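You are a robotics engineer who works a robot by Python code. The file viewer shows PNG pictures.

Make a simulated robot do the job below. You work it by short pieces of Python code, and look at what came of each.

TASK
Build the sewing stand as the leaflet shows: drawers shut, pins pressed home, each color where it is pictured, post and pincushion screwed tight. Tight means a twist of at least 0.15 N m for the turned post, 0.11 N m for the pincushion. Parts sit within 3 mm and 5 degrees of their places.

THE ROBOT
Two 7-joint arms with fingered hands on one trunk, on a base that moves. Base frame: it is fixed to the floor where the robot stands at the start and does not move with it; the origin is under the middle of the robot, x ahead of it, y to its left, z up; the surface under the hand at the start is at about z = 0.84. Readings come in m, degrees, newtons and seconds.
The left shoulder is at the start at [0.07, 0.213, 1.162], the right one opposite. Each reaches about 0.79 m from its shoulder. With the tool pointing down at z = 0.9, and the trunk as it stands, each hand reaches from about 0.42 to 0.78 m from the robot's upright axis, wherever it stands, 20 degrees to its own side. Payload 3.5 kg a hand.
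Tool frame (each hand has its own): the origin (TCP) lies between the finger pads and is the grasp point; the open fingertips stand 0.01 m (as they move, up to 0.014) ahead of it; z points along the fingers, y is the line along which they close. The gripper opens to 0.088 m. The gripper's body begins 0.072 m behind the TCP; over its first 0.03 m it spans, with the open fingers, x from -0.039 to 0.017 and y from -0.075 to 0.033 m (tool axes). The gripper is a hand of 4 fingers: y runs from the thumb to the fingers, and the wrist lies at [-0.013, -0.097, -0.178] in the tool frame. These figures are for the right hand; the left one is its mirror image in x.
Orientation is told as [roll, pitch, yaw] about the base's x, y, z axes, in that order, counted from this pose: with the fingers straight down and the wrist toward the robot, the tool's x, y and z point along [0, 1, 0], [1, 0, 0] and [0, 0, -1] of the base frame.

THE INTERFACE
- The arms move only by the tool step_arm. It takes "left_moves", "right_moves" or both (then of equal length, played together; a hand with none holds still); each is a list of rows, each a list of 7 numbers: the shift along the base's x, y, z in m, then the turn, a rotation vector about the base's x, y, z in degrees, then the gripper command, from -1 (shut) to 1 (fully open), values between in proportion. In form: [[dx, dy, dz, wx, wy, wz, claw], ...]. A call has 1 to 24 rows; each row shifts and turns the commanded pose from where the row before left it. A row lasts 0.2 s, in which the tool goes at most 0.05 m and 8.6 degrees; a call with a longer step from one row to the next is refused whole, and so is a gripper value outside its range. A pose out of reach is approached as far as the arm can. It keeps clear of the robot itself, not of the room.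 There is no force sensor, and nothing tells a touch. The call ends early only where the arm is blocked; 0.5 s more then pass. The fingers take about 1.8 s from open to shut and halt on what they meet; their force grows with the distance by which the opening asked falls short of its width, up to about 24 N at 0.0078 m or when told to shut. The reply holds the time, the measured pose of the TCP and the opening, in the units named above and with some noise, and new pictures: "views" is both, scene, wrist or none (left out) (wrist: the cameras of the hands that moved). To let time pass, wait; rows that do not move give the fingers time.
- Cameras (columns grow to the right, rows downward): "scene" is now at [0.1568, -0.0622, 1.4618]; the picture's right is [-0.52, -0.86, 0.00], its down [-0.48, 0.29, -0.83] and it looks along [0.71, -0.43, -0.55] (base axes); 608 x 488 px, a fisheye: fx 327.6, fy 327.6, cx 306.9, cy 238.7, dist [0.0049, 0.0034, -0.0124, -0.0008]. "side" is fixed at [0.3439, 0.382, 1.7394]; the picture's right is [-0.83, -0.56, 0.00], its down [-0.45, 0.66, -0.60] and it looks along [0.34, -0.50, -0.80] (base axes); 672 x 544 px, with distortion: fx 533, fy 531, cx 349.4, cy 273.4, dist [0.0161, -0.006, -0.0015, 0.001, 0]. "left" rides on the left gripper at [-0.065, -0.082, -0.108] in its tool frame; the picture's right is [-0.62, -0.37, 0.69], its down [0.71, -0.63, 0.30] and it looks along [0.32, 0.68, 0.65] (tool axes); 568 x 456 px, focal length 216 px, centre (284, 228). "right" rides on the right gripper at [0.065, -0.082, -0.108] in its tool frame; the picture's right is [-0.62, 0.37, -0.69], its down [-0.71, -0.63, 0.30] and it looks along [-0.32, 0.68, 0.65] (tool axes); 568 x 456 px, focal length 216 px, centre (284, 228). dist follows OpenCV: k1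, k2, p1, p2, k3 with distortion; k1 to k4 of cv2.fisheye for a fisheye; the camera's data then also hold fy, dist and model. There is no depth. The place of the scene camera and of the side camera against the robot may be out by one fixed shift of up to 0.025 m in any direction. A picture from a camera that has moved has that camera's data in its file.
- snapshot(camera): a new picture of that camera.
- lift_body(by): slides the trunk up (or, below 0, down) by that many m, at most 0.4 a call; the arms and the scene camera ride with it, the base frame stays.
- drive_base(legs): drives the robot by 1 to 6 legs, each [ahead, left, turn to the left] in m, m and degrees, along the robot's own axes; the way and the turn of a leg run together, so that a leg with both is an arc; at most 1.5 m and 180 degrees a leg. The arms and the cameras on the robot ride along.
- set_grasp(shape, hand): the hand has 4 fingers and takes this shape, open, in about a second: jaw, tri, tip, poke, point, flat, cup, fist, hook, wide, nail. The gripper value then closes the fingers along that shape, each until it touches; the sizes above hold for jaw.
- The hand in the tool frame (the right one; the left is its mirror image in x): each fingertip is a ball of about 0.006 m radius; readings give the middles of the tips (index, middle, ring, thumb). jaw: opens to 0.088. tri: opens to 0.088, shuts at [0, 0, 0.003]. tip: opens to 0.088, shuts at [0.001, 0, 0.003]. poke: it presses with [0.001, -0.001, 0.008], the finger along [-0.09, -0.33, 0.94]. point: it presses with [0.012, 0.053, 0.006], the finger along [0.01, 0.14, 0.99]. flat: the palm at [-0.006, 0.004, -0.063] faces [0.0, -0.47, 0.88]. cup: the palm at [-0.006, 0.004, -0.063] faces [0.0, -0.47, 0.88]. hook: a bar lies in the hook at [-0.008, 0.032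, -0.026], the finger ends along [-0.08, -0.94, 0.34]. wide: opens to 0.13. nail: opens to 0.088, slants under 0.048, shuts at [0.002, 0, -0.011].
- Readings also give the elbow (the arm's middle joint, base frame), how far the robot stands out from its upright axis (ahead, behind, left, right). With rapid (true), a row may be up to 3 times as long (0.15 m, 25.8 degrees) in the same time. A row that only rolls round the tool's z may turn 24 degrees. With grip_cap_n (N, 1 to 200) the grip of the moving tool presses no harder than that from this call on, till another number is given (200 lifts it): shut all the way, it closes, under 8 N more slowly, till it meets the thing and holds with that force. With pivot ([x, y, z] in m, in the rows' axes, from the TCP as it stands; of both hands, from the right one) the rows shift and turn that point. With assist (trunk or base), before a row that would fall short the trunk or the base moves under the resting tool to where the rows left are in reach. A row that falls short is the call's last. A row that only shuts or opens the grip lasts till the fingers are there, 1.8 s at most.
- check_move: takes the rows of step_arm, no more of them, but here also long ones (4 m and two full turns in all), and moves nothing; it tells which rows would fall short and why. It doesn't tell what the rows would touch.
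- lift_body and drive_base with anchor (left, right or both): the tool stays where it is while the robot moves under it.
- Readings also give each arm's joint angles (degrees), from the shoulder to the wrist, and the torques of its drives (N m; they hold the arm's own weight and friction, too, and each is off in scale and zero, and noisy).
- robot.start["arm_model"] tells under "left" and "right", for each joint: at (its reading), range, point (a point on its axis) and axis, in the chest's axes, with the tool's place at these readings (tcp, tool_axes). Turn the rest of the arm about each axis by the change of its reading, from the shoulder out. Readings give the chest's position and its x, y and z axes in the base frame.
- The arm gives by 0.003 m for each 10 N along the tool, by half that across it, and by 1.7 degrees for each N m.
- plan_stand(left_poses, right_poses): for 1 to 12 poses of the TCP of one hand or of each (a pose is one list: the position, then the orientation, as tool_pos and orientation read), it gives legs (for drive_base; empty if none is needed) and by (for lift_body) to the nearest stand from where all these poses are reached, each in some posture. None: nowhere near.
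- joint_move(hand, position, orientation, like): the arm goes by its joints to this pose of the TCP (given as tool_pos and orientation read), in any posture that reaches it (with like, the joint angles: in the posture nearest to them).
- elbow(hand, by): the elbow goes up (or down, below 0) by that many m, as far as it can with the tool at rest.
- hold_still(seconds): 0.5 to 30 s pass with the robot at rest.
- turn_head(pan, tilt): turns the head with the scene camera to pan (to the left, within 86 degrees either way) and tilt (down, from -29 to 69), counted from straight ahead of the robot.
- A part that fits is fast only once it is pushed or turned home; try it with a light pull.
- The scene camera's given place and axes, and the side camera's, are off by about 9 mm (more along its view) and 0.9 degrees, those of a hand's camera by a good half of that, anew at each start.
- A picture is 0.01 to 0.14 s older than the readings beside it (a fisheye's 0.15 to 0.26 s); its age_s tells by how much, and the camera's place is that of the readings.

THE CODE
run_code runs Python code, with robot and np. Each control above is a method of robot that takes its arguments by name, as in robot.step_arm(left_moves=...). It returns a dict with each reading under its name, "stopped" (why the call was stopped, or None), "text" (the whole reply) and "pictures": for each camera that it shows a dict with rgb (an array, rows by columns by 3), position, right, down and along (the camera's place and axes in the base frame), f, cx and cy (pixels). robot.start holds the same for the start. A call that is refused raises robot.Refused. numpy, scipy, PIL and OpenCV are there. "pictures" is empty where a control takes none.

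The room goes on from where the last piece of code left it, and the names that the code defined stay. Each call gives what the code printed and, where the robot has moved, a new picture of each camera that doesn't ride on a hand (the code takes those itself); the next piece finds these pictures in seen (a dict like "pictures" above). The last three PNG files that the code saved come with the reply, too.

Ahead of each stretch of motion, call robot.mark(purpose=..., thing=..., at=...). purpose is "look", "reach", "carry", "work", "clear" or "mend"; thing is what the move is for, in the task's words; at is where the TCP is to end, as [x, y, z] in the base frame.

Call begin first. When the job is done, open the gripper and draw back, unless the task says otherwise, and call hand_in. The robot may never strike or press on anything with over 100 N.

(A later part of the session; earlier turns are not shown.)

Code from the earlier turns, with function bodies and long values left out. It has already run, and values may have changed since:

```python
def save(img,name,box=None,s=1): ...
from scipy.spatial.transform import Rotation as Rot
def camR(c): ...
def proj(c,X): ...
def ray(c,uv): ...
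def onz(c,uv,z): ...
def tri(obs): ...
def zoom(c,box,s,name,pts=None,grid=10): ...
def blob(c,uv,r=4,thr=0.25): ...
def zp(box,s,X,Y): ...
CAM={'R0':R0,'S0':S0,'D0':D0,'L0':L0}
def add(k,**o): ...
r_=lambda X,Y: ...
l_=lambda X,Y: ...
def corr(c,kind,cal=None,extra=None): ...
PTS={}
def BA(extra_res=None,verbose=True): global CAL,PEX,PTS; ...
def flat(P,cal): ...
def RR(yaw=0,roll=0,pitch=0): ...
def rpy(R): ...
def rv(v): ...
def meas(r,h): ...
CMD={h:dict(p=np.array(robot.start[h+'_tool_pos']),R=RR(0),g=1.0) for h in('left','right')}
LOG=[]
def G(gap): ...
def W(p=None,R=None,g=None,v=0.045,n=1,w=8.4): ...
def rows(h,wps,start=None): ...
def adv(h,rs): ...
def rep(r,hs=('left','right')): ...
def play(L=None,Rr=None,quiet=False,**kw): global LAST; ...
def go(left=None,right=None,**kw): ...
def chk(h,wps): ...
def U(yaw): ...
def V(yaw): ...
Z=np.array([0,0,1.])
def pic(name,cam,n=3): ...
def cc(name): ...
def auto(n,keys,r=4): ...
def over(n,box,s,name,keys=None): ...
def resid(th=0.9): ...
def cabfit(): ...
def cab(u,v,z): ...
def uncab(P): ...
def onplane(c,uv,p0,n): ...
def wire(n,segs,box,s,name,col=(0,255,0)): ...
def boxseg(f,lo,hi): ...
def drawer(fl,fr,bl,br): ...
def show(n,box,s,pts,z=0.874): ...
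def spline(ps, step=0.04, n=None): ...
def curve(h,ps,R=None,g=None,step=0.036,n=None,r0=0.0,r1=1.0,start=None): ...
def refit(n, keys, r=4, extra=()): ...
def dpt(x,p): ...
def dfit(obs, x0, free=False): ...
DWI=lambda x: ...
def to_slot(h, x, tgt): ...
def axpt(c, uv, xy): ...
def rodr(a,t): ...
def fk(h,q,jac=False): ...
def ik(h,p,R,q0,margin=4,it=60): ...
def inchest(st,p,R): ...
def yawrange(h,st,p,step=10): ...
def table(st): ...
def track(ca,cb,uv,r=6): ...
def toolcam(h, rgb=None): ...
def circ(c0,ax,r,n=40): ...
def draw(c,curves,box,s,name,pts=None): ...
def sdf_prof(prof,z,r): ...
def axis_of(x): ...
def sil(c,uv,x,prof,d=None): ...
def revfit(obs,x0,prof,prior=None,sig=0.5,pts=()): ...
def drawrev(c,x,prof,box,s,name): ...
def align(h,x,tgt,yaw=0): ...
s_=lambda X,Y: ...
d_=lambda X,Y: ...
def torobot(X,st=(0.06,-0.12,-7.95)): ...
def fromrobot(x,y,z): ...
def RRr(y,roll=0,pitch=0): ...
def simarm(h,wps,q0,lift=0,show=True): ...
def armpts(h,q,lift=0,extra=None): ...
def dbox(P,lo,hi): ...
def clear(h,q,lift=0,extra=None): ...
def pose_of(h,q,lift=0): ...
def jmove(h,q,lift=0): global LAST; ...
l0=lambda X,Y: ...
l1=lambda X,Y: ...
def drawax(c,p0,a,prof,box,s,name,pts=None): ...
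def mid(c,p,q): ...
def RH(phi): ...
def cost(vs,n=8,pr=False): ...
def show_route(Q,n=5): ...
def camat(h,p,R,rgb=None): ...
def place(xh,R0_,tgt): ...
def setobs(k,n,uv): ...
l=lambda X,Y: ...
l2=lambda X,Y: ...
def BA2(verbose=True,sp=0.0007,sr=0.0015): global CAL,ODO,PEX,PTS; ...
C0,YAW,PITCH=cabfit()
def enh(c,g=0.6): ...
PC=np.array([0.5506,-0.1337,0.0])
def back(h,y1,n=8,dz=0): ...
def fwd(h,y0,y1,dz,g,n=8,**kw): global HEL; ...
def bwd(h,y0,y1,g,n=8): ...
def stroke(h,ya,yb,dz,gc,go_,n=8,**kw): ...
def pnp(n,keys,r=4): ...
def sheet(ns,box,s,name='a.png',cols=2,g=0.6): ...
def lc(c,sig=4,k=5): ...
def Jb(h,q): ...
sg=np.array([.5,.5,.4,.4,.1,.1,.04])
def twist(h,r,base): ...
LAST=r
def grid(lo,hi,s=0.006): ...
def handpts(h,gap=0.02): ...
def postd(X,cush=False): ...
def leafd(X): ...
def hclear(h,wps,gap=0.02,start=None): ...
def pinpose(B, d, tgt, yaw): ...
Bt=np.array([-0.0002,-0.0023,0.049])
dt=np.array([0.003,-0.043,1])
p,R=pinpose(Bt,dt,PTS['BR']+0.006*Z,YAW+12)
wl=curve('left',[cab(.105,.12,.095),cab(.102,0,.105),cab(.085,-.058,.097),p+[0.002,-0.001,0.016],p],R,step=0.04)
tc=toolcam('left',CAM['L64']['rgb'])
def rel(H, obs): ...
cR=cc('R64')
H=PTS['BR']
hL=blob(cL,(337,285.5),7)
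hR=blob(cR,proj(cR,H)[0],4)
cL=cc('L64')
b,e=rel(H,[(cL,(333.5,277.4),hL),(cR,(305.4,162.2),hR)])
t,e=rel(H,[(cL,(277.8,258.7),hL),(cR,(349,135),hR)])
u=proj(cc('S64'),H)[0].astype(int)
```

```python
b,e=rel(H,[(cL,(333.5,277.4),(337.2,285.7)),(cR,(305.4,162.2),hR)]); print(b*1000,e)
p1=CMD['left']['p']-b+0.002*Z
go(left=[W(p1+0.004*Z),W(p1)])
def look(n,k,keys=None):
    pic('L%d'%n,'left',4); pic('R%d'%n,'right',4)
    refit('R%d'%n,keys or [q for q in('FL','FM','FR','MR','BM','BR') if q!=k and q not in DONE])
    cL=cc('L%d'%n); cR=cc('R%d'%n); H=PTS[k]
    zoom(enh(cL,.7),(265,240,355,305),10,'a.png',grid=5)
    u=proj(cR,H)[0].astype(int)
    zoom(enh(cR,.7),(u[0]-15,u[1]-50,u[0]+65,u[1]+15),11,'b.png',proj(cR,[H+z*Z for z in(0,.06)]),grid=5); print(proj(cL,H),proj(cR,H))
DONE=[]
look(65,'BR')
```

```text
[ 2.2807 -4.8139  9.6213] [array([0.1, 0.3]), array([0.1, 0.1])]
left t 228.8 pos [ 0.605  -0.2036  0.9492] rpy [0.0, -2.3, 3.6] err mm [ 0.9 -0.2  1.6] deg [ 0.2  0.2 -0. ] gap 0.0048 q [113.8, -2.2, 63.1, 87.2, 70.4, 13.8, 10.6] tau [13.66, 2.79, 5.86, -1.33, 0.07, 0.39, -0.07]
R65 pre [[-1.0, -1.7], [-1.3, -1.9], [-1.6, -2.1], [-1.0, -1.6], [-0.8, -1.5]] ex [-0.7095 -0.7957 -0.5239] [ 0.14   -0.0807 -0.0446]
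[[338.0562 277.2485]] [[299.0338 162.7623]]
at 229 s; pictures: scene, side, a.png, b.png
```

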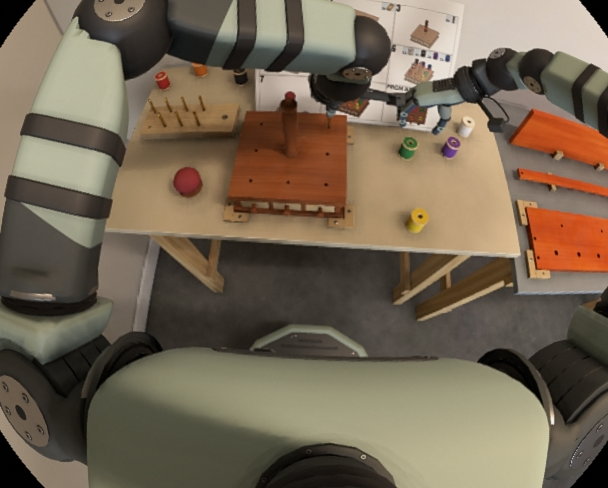

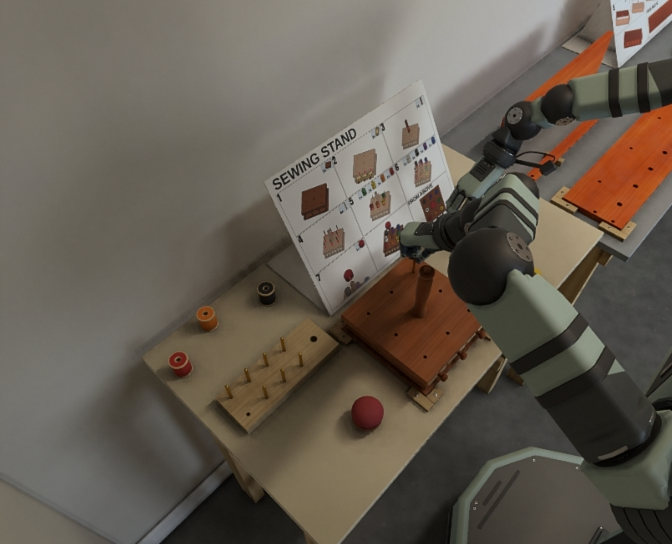

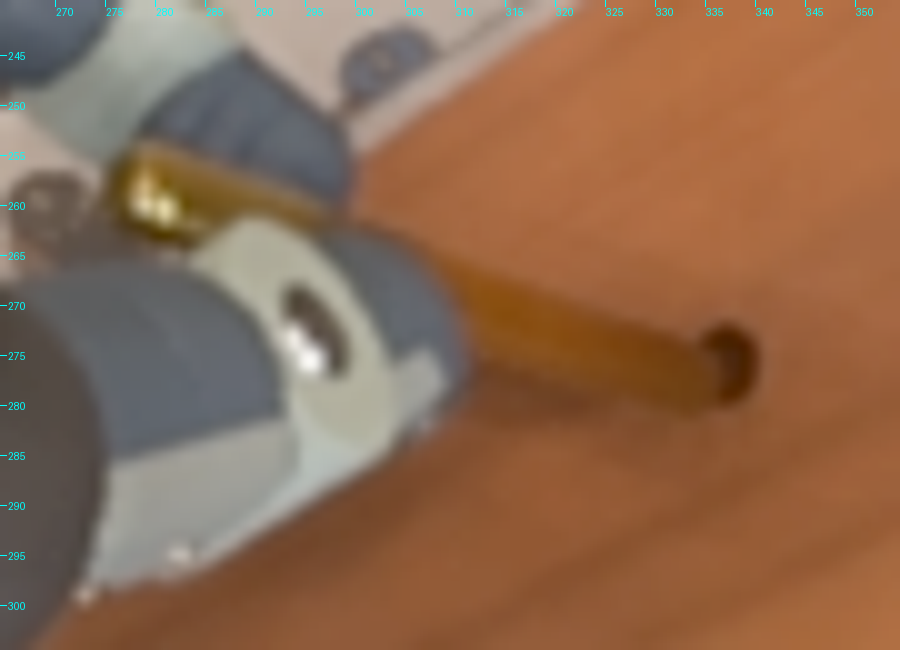

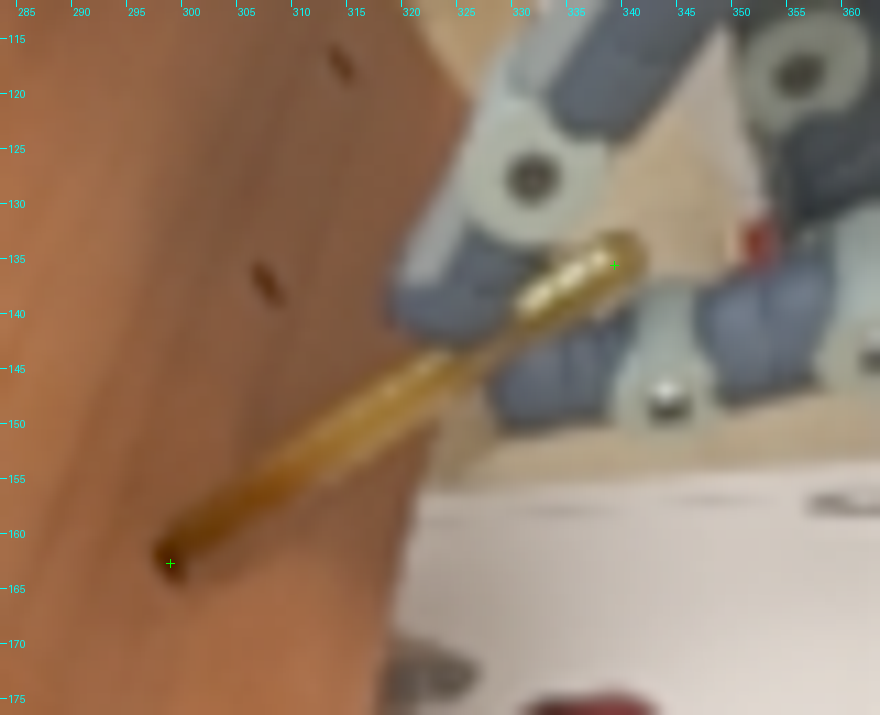

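```python
cL=cc('L65'); cR=cc('R65')
b,e=rel(H,[(cL,(333.5,277.4),(337.0,276.0)),(cR,(299.3,161.0),(299.0,162.7))]); print(b*1000,e)
t,e=rel(H,[(cL,(277.8,258.7),(337.0,276.0)),(cR,(340.3,134.7),(299.0,162.7))]); print(t*1000,e)
# trunk sway against the arm's error
for r,c in LOG[-8:]:
    print(r['time'],np.round((np.array(r['left_tool_pos'])-c['left']['p'])*1000,1),np.round((np.array(r['right_tool_pos'])-c['right']['p'])*1000,1),r['chest position'],r['chest axes'][2])
```

```text
[0.3648 3.1119 0.1963] [array([0.2, 0.5]), array([0.2, 0.2])]
[ 1.4793  2.9411 60.2832] [array([0.1, 0.1]), array([0., 0.])]
217.2 [ 0.9 -2.2 -0.3] [-3.8 -1.2 -0.4] [0.0626, -0.1237, 1.1628] [0.0037, 0.0001, 1.0]
218.5 [ 1.  -1.6  2.3] [-4.  -1.5 -0.4] [0.063, -0.1227, 1.163] [0.0035, -0.0002, 1.0]
220.0 [-0.1 -1.2  0.5] [-4.  -1.2 -0.3] [0.0631, -0.1224, 1.1631] [0.0036, 0.0001, 1.0]
221.5 [-0.  -1.1  0.7] [-3.9 -1.2 -0.4] [0.0632, -0.1224, 1.163] [0.0036, 0.0001, 1.0]
222.4 [ 1.5 -1.4 -0.2] [-3.9 -1.2 -0.3] [0.0631, -0.1224, 1.163] [0.0036, 0.0001, 1.0]
223.7 [ 1.7 -0.6  0.9] [-4.  -1.5 -0.4] [0.0631, -0.1229, 1.162] [0.0035, -0.0001, 1.0]
227.3 [ 1.9 -3.4  2.2] [-4.2 -1.2 -1.1] [0.0642, -0.1243, 1.1597] [0.0036, -0.0017, 1.0]
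228.8 [ 0.9 -0.2  1.6] [-4.2 -1.4 -1. ] [0.0641, -0.1243, 1.1597] [0.0036, -0.0017, 1.0]
at 229 s; pictures: none, as the robot has not moved
```

```python
p1=np.array([0.6047,-0.2064,CMD['left']['p'][2]])
go(left=[W(p1,n=2)])
look(66,'BR')
```

```text
left t 229.5 pos [ 0.606  -0.2066  0.9486] rpy [0.1, -2.3, 3.6] err mm [ 1.3 -0.2  1. ] deg [ 0.3  0.2 -0. ] gap 0.0048 q [113.8, -2.6, 63.0, 86.7, 70.4, 13.6, 10.5] tau [13.79, 2.27, 6.03, -1.39, 0.21, 0.3, -0.08]
R66 pre [[-1.0, -1.8], [-1.2, -2.0], [-1.5, -2.1], [-1.0, -1.7], [-0.7, -1.5]] ex [-0.6322 -0.8226 -0.4682] [ 0.1534 -0.0783 -0.0511]
[[336.4183 279.979 ]] [[299.0218 162.73  ]]
at 230 s; pictures: scene, side, a.png, b.png
```

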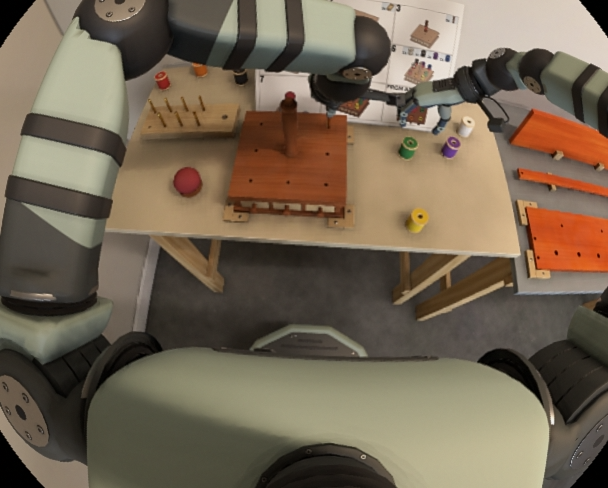

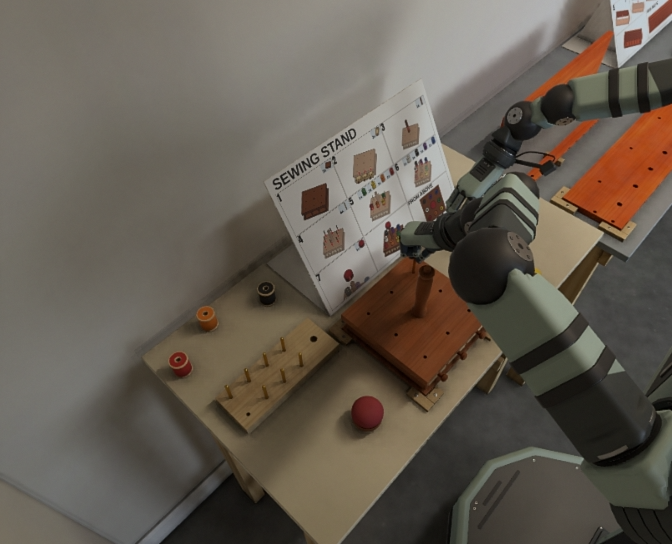

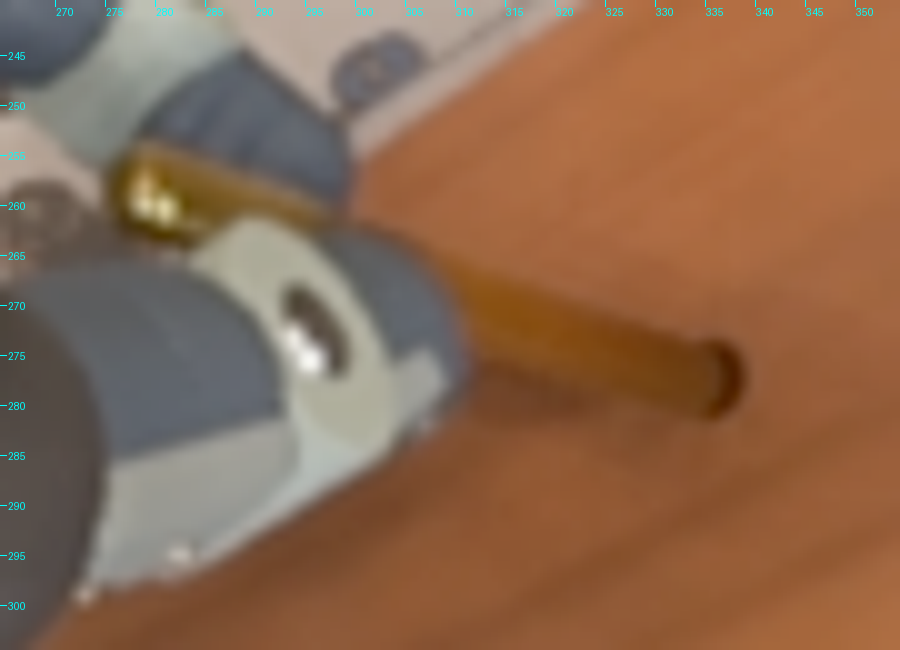

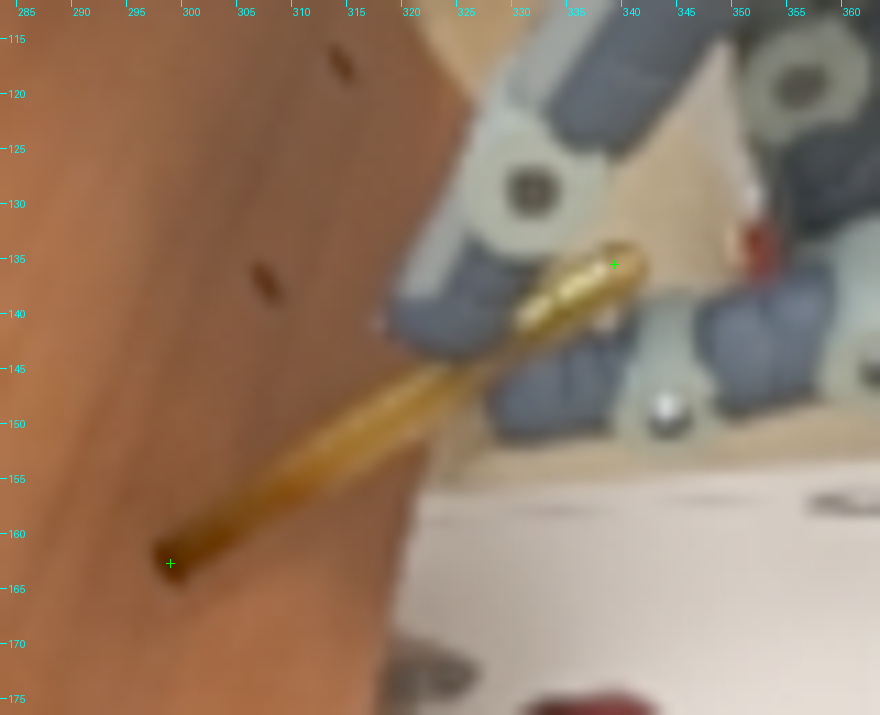

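```python
p1=CMD['left']['p']+[-0.0003,-0.0004,0]
go(left=[W(p1-0.003*Z),W(p1-0.006*Z)])
print(LAST['left_fingertips'])
look(67,'BR')
```

```text
left t 230.2 pos [ 0.6054 -0.2083  0.9431] rpy [0.0, -2.3, 3.6] err mm [ 1.  -1.5  1.5] deg [ 0.2  0.2 -0. ] gap 0.0048 q [113.1, -2.8, 62.6, 86.5, 70.0, 14.2, 10.6] tau [12.06, 2.21, 5.22, -0.93, 0.03, 0.04, -0.08]
[[-0.0012, 0.0073, 0.0027], [0.0068, -0.0014, -0.0488], [0.0216, -0.0036, -0.0548], [-0.0004, -0.0074, 0.0023]]
R67 pre [[-1.1, -1.8], [-1.3, -2.1], [-1.5, -2.0], [-0.9, -1.6], [-0.8, -1.5]] ex [-0.5473 -0.6158 -0.4231] [ 0.1803 -0.0966 -0.0624]
[[331.7075 277.8048]] [[298.9698 162.9537]]
at 230 s; pictures: scene, side, a.png, b.png
```

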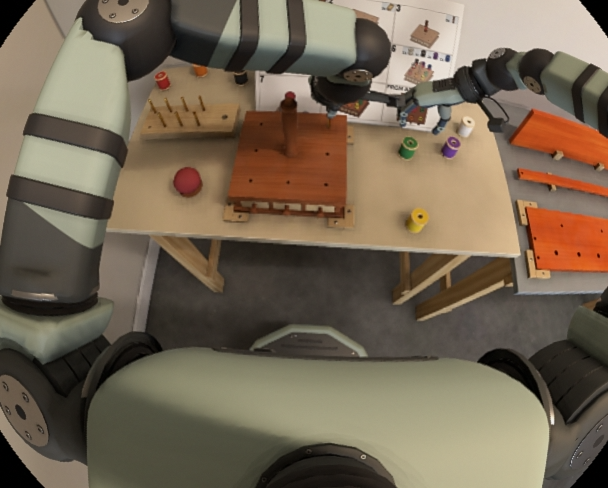

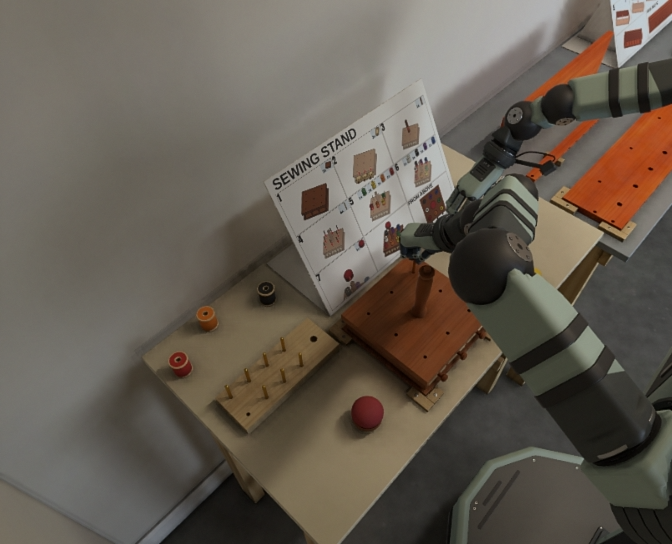

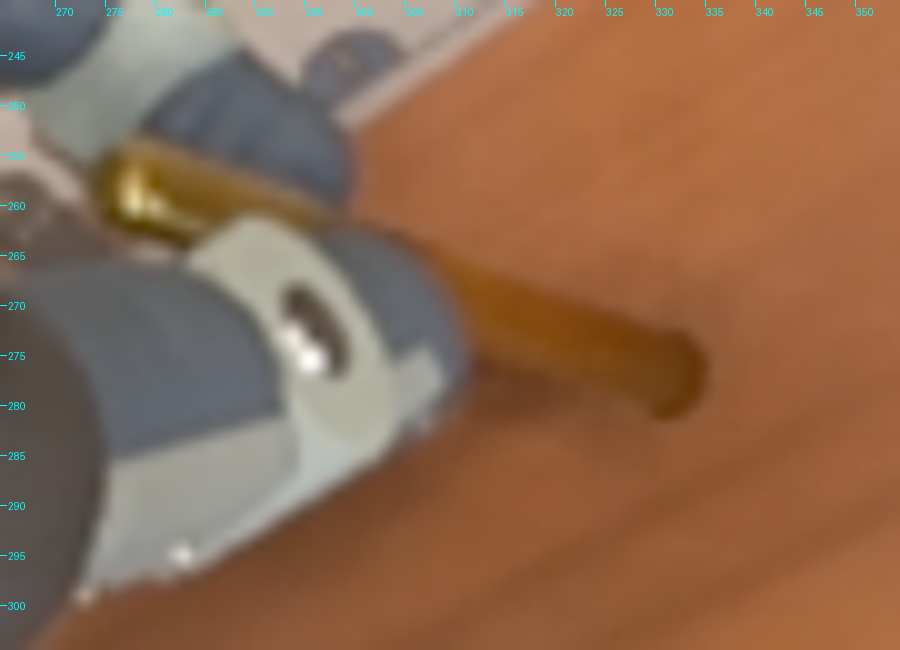

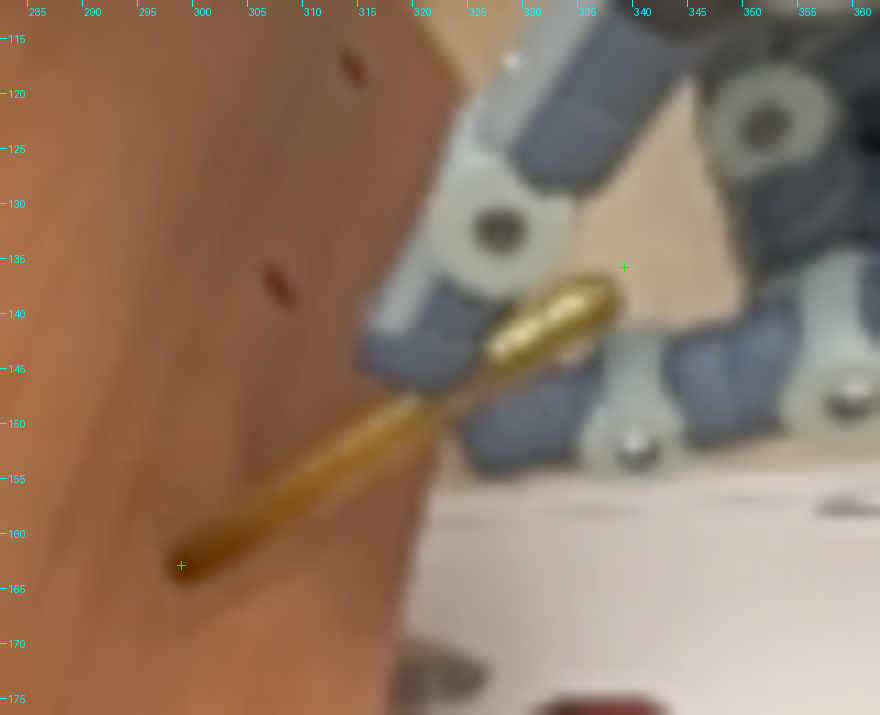

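```python
pin_in=CMD['left']['p'].copy(); Rin=CMD['left']['R'].copy()
ptop=np.array([0.6050,-0.2076,0.9675])
robot.mark(purpose='work',thing='pin',at=[0.605,-0.2076,0.955])
go(left=[W(g=G(0.016)),W(pin_in+0.013*Z),W(ptop),W(g=G(0.0005))],grip_cap_n=12)
print(LAST['left_fingertips'])
look(68,'BR')
```

```text
left t 233.3 pos [ 0.6063 -0.2069  0.967 ] rpy [0.1, -2.3, 3.6] err mm [ 1.3  0.7 -0.5] deg [ 0.3  0.2 -0. ] gap 0.0 q [117.1, -2.9, 62.4, 87.0, 69.8, 10.4, 10.6] tau [13.06, 2.81, 5.63, -1.55, 0.12, 0.33, -0.04]
[[-0.0019, 0.0035, 0.0037], [0.0069, -0.0038, -0.0408], [0.0212, -0.0065, -0.0479], [0.0001, -0.004, 0.0015]]
R68 pre [[-1.1, -2.0], [-1.2, -1.9], [-1.6, -2.1], [-0.9, -1.5], [-0.9, -1.4]] ex [-0.5174 -0.498  -0.4531] [ 0.1918 -0.1112 -0.0489]
[[349.7458 285.0034]] [[298.9954 162.7249]]
at 233 s; pictures: scene, side, a.png, b.png
```

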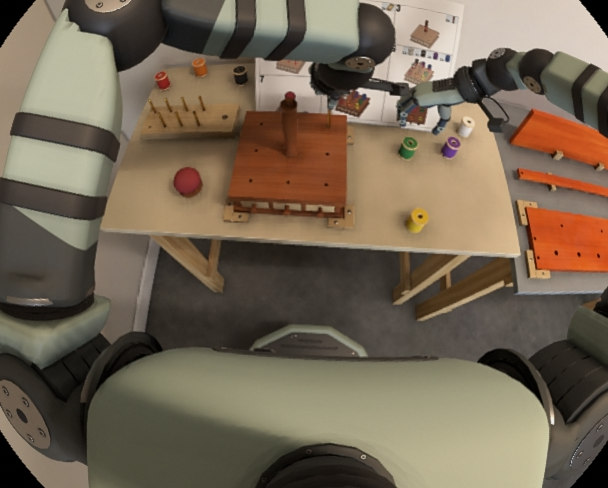

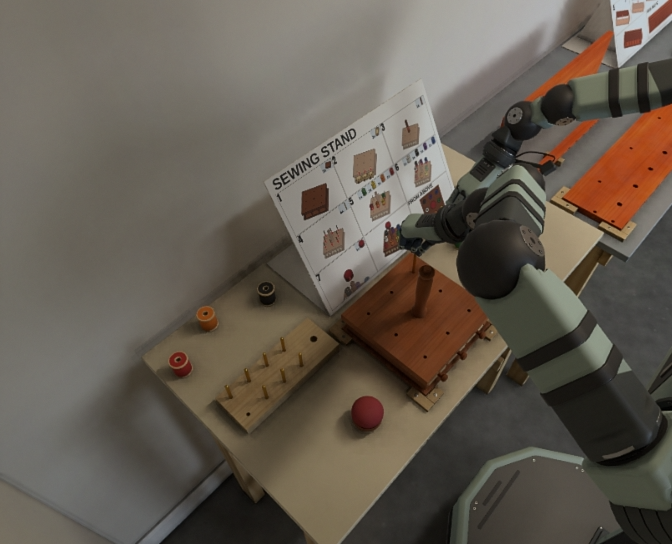

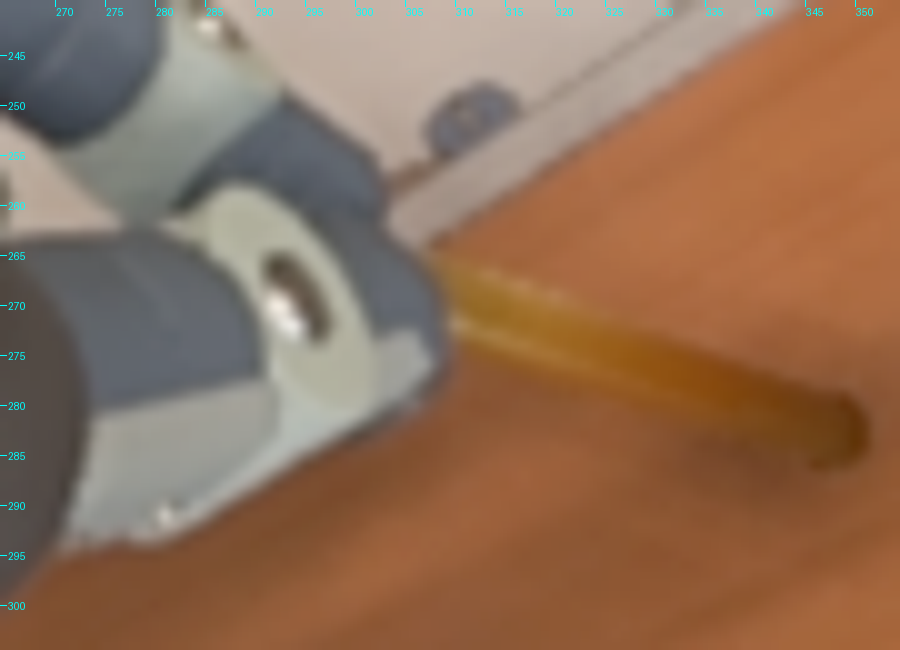

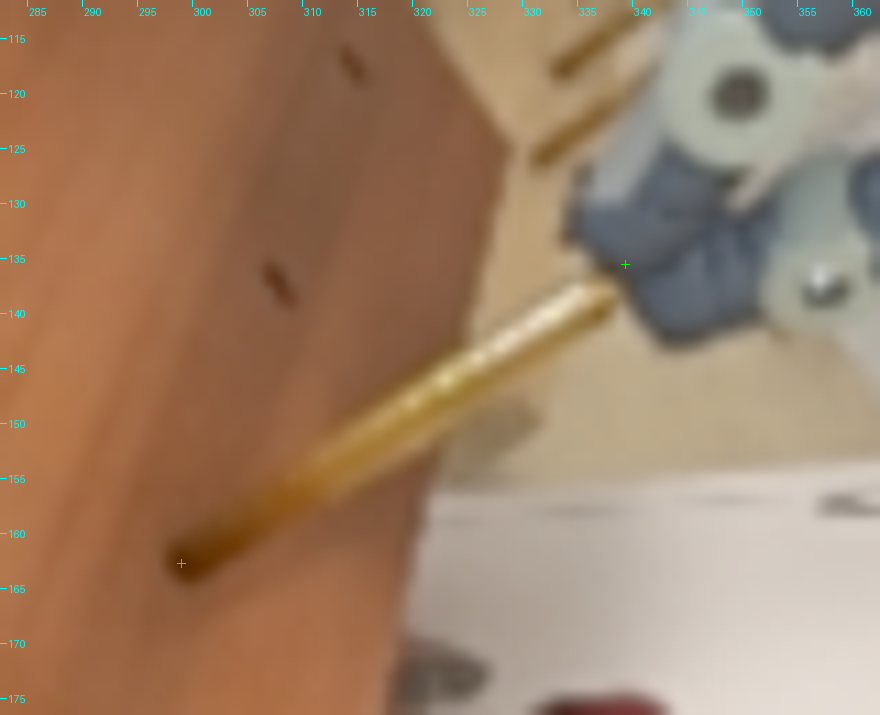

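```python
tau0=np.array(LAST['left_joint torques'])
def force(h,r,base):
    q=np.array(r[h+'_joint angles']); t=np.array(r[h+'_joint torques'])
    A=Jb(h,q).T[:,:3]/sg[:,None]; b=(t-base)/sg
    w=np.linalg.lstsq(A,b,rcond=None)[0]; print('F',np.round(w,1),'res',np.round(A@w-b,1)); return w
p1=CMD['left']['p'].copy()
go(left=[W(p1-0.011*Z,n=4)])
print(LAST['left_fingertips']); force('left',LAST,tau0)
look(69,'BR')
```

```text
left t 234.6 pos [ 0.6063 -0.207   0.9622] rpy [-0.2, -2.5, 3.7] err mm [1.3 0.6 5.7] deg [-0.  -0.   0.1] gap 0.0 q [116.3, -3.0, 61.8, 87.1, 69.2, 11.3, 11.1] tau [9.11, 1.95, 4.11, -0.23, -0.01, -0.5, -0.17]
[[-0.0018, 0.0007, 0.0034], [0.007, -0.0034, -0.0433], [0.0208, -0.0063, -0.0498], [0.0016, -0.006, 0.0028]]
F [ 0.2  0.1 -8.3] res [-0.1  0.2  0.1  0.2  0.3 -0.3  1.5]
R69 pre [[-1.1, -1.7], [-1.6, -1.9], [-1.9, -1.7], [-1.2, -1.1], [-0.6, -0.9]] ex [-0.7582 -0.0532 -1.1682] [ 0.1355 -0.0807 -0.0415]
[[344.4371 283.6339]] [[299.2441 163.3286]]
at 235 s; pictures: scene, side, a.png, b.png
```

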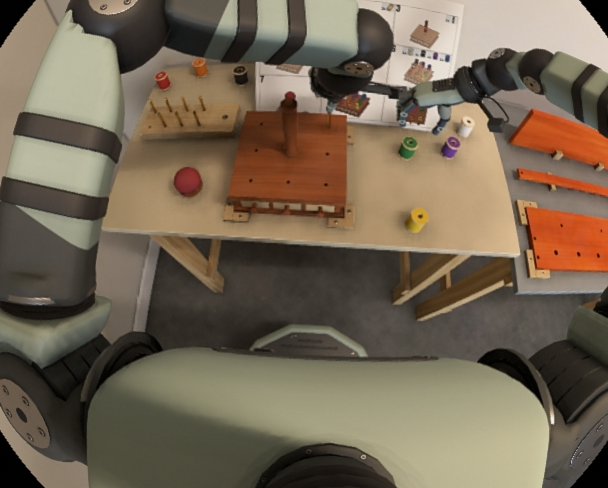

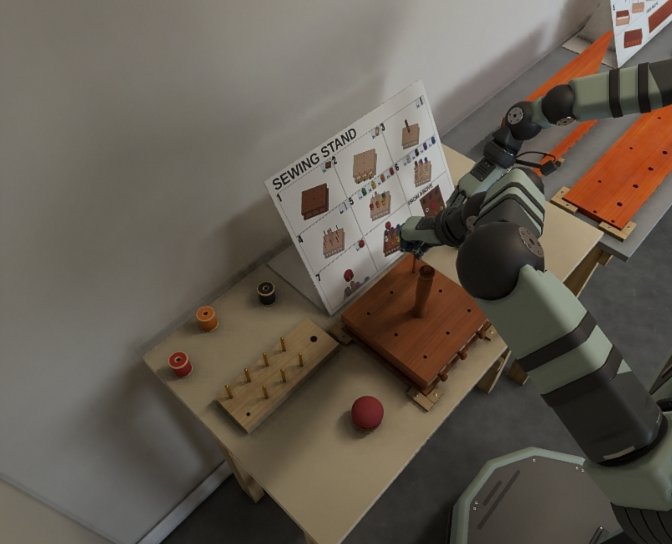

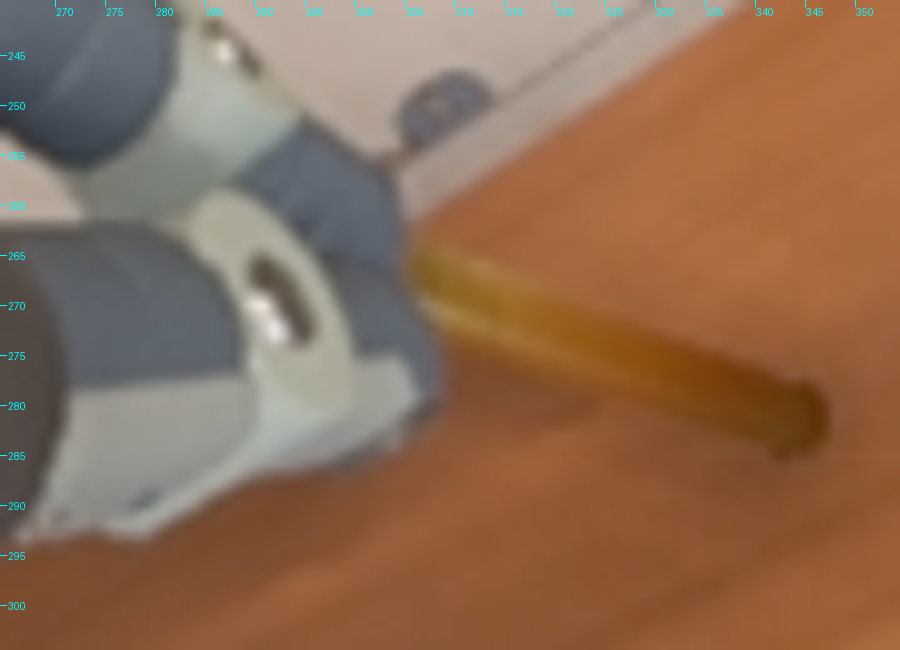

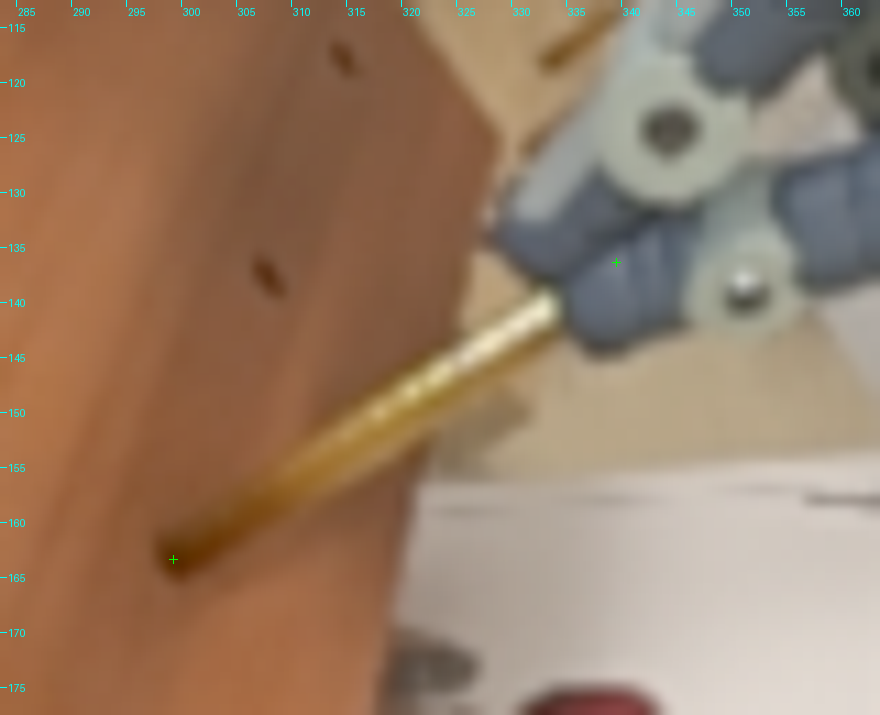

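```python
go(left=[W(p1-0.019*Z,n=3)])
print(LAST['left_fingertips']); force('left',LAST,tau0)
look(70,'BR')
```

```text
left t 235.7 pos [ 0.6069 -0.206   0.9532] rpy [-0.4, -2.6, 3.8] err mm [1.9 1.6 4.7] deg [-0.2 -0.2  0.2] gap 0.0 q [115.5, -3.2, 61.1, 86.9, 68.6, 12.1, 11.3] tau [7.74, 0.99, 4.2, 0.94, -0.06, -1.02, -0.14]
[[-0.0037, -0.008, -0.0012], [0.0072, -0.001, -0.0483], [0.0207, -0.0038, -0.0533], [0.0056, 0.0031, 0.0001]]
F [ -1.9   0.1 -10.1] res [ 0.2  0.9 -0.  -0.5 -0.3 -0.4 -0.2]
R70 pre [[-1.1, -1.7], [-1.5, -1.8], [-1.9, -1.5], [-1.1, -1.0], [-0.8, -1.0]] ex [-0.7043 -0.0061 -0.8097] [ 0.1683 -0.0874 -0.0607]
[[340.8849 281.5593]] [[299.0529 163.2129]]
at 240 s; pictures: scene, side, a.png, b.png
```

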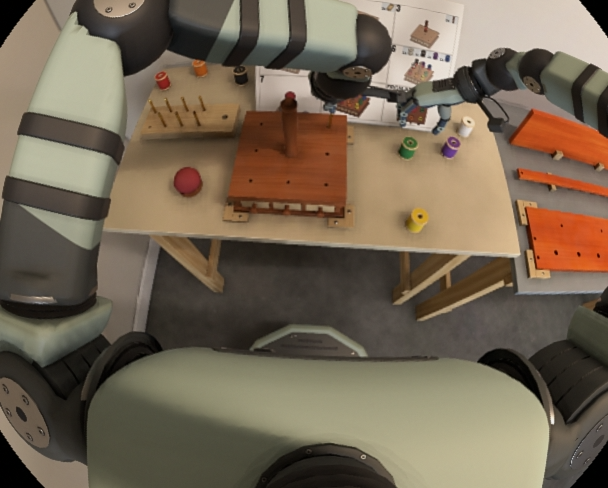

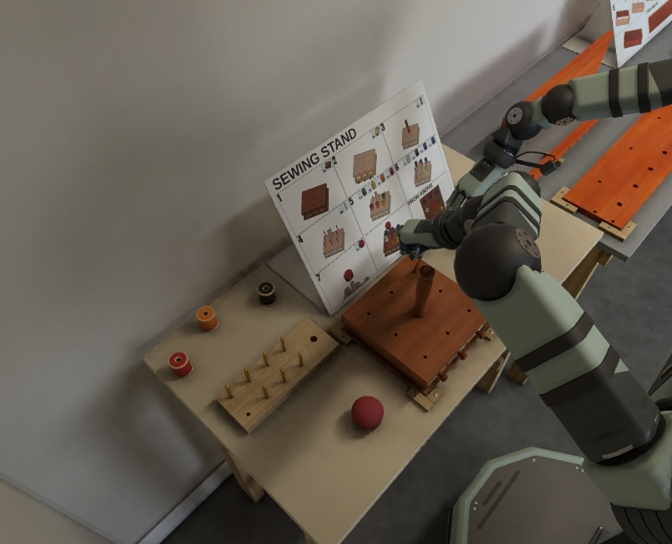

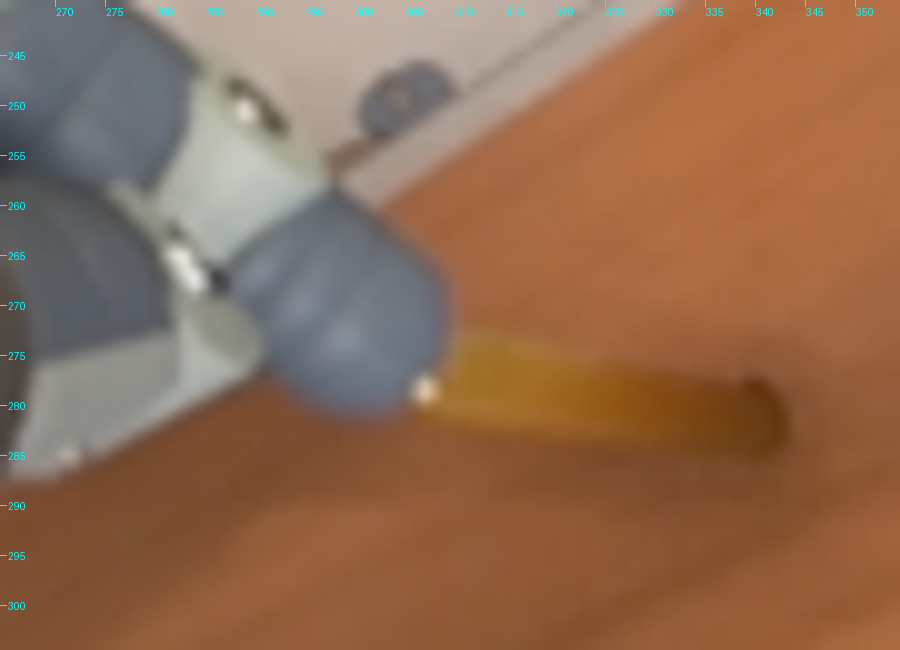

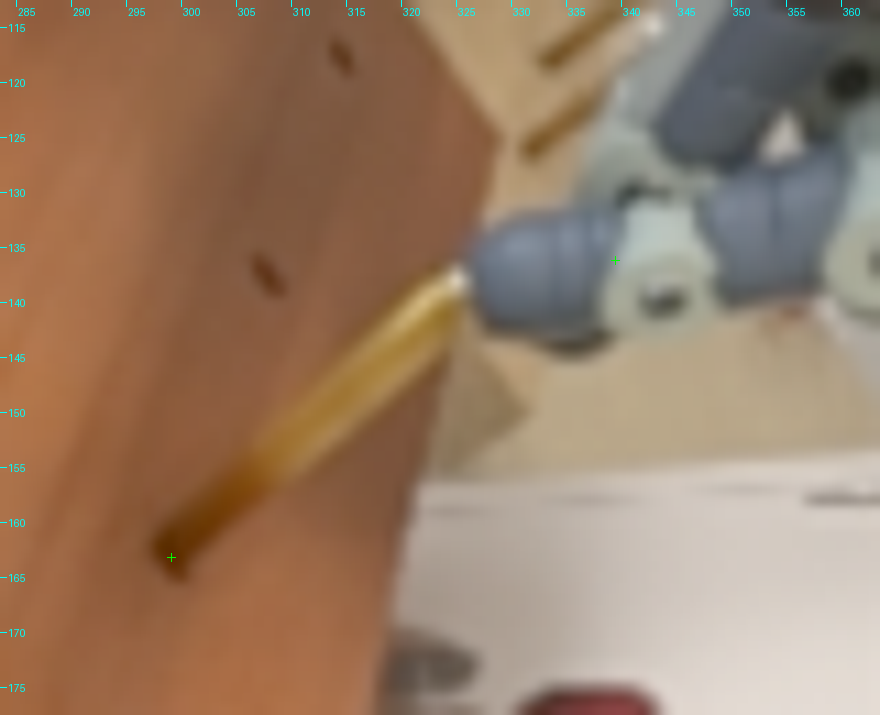

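```python
t,e=rel(H,[(cc('L70'),(305.5,276.7),(340.3,281.3)),(cc('R70'),(325.3,138.5),(299.0,163.2))]); print(t*1000,e,np.linalg.norm(t))
robot.mark(purpose='mend',thing='pin',at=[float(v) for v in p1-0.003*Z])
go(left=[W(p1-0.003*Z,n=2),W(g=G(0.018))])
print(LAST['left_fingertips']); tau0=np.array(LAST['left_joint torques'])
look(71,'BR')
```

```text
[-7.2643 -0.3886 46.8352] [array([0.2, 0.6]), array([0.3, 0.2])] 0.04739682223298869
left t 243.0 pos [ 0.606  -0.2083  0.9629] rpy [0.0, -2.3, 3.6] err mm [ 1.  -0.7 -1.6] deg [ 0.2  0.2 -0. ] gap 0.0175 q [116.9, -3.3, 61.9, 87.0, 69.4, 10.4, 11.1] tau [12.93, 2.52, 5.36, -2.02, 0.12, 0.3, -0.09]
[[0.001, 0.0148, 0.0038], [0.0072, -0.0025, -0.04], [0.0199, -0.0058, -0.0467], [-0.0004, -0.0148, 0.0023]]
R71 pre [[-0.7, -1.3], [-0.6, -1.1], [-1.0, -1.3], [-0.4, -0.8], [-0.5, -0.9]] ex [-0.2771 -0.2305 -0.2708] [ 0.1293 -0.0591 -0.033 ]
[[345.1504 283.1687]] [[298.8433 162.9693]]
at 243 s; pictures: scene, side, a.png, b.png
```

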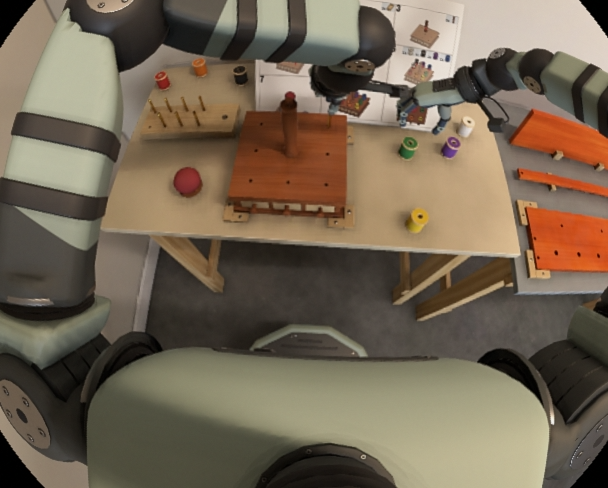

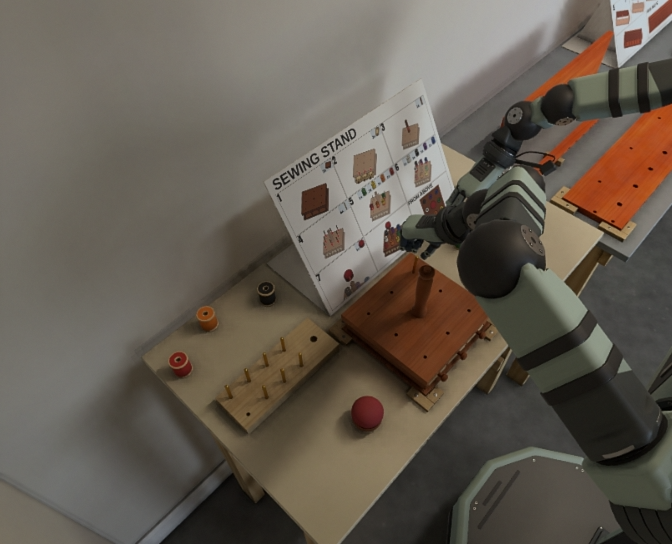

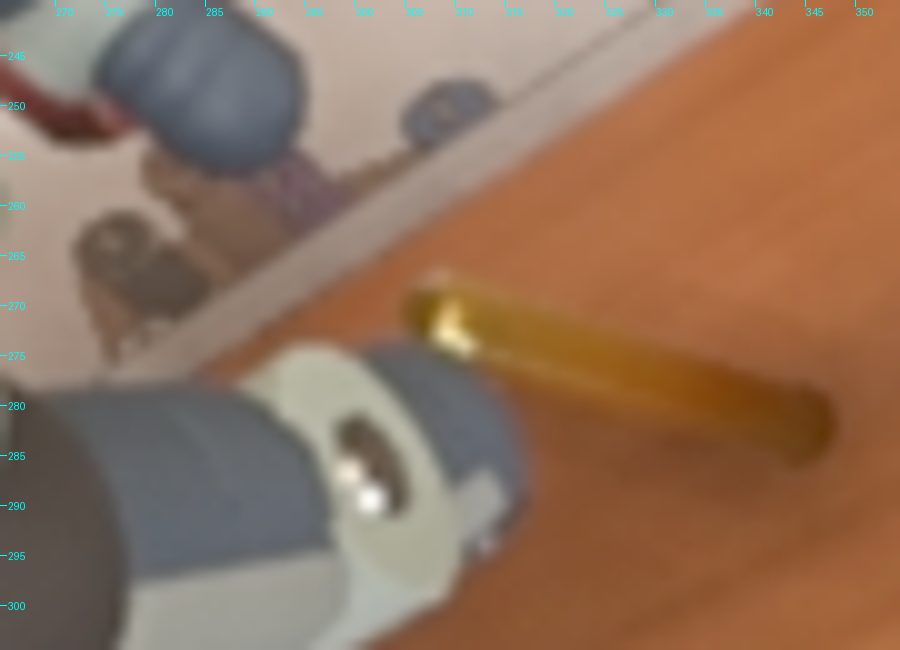

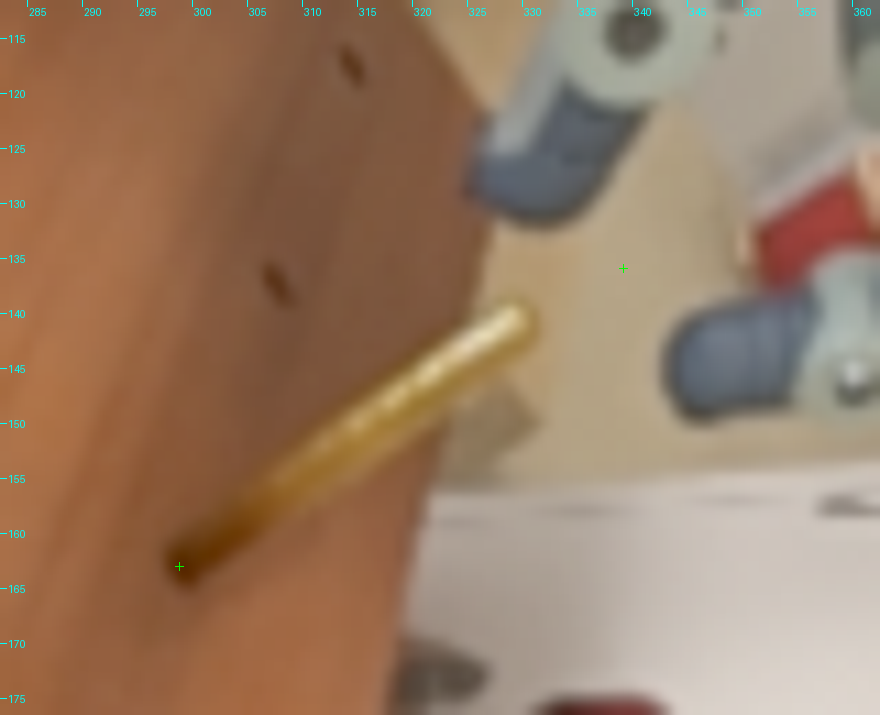

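```python
t,e=rel(H,[(cc('L71'),(308.0,270.8),(344.5,282.0)),(cc('R71'),(330,141.0),(299.0,162.8))]); print(t*1000,e,np.linalg.norm(t),np.degrees(t[:2]/t[2]))
t,e=rel(H,[(cc('L67'),(276.8,258.6),(331.5,277.0)),(cc('R67'),(337.3,138.3),(299.2,162.6))]); print(t*1000,e,np.linalg.norm(t))
save(CAM['L71']['rgb'],'a.png',s=1.8)
```

```text
[-1.1448 -0.5236 48.6892] [array([0.1, 0.3]), array([0.2, 0.1])] 0.04870550248403474 [-1.3472 -0.6162]
[ 1.8956  0.9902 55.8656] [array([-0., -0.]), array([-0., -0.])] 0.05590654963328179
at 243 s; pictures: a.png
```

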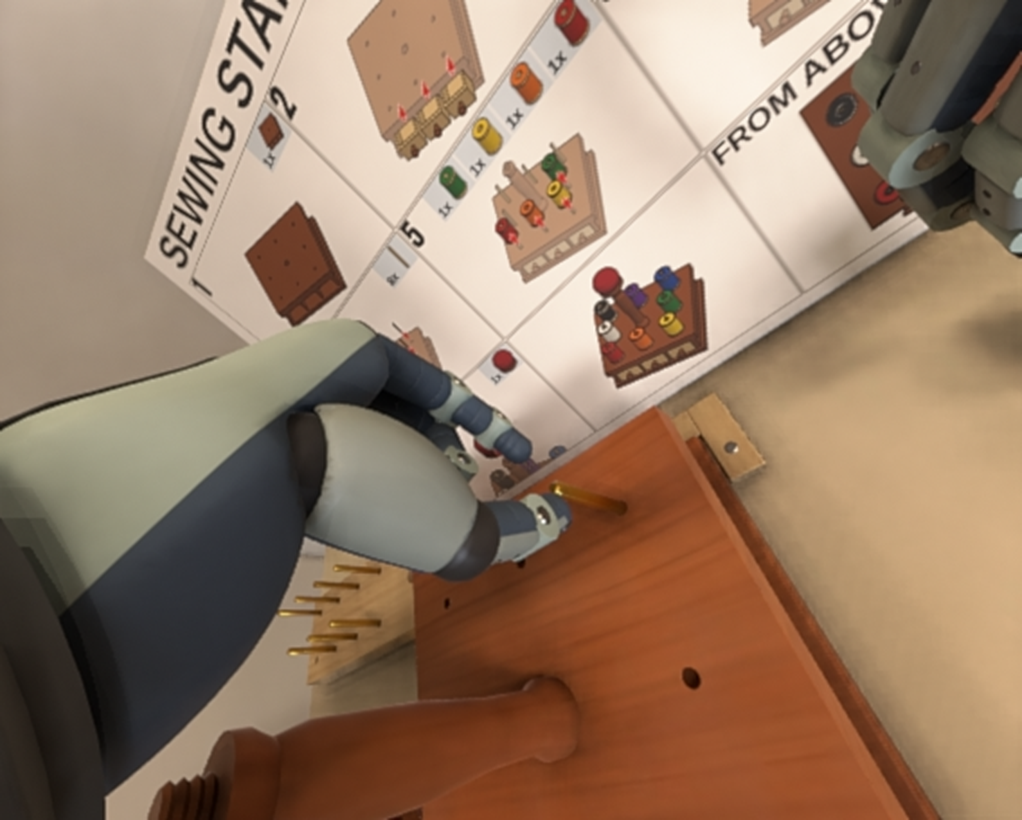

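```python
pq=np.array([0.6045,-0.2080,0.938])
robot.mark(purpose='work',thing='pin',at=[float(v) for v in pq])
go(left=[W(pq+0.010*Z),W(pq+0.002*Z),W(pq),W(g=G(0.002))],grip_cap_n=6)
print(LAST['left_fingertips']); tau0=np.array(LAST['left_joint torques']); pic('L72','left',3); pic('R72','right',3)
go(left=[W(pq+0.005*Z,n=2)])
print(LAST['left_fingertips']); force('left',LAST,tau0); pic('L73','left',3); pic('R73','right',3)
sheet(['L72','L73'],(265,240,345,305),6,g=0.8); sheet(['R72','R73'],(290,120,350,170),8,'b.png',g=0.8)
```

```text
left t 245.0 pos [ 0.6058 -0.2083  0.9381] rpy [0.0, -2.3, 3.6] err mm [ 1.3 -0.3  0.1] deg [ 0.2  0.2 -0. ] gap 0.0066 q [114.2, -4.2, 60.0, 87.1, 67.9, 13.0, 12.4] tau [13.41, 2.53, 5.86, -0.94, 0.16, 0.34, -0.03]
[[-0.0012, 0.0059, 0.0023], [0.007, -0.0034, -0.0429], [0.0216, -0.0061, -0.0489], [0.0004, -0.008, 0.0022]]
left t 245.9 pos [ 0.6039 -0.2107  0.9439] rpy [-0.1, -2.3, 3.6] err mm [-0.6 -2.7  0.9] deg [ 0.1  0.2 -0. ] gap 0.0038 q [114.8, -4.2, 60.4, 86.9, 68.1, 12.3, 12.2] tau [13.34, 2.97, 5.09, -1.85, 0.37, 0.31, -0.15]
[[-0.0022, 0.0022, 0.0016], [0.0072, -0.0022, -0.0493], [0.0207, -0.0038, -0.0536], [-0.0016, -0.006, 0.0015]]
F [ 0.8  1.  -0.9] res [-0.4 -0.   0.3  2.1  0.8  0.5  2.3]
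at 246 s; pictures: scene, side, a.png, b.png
```

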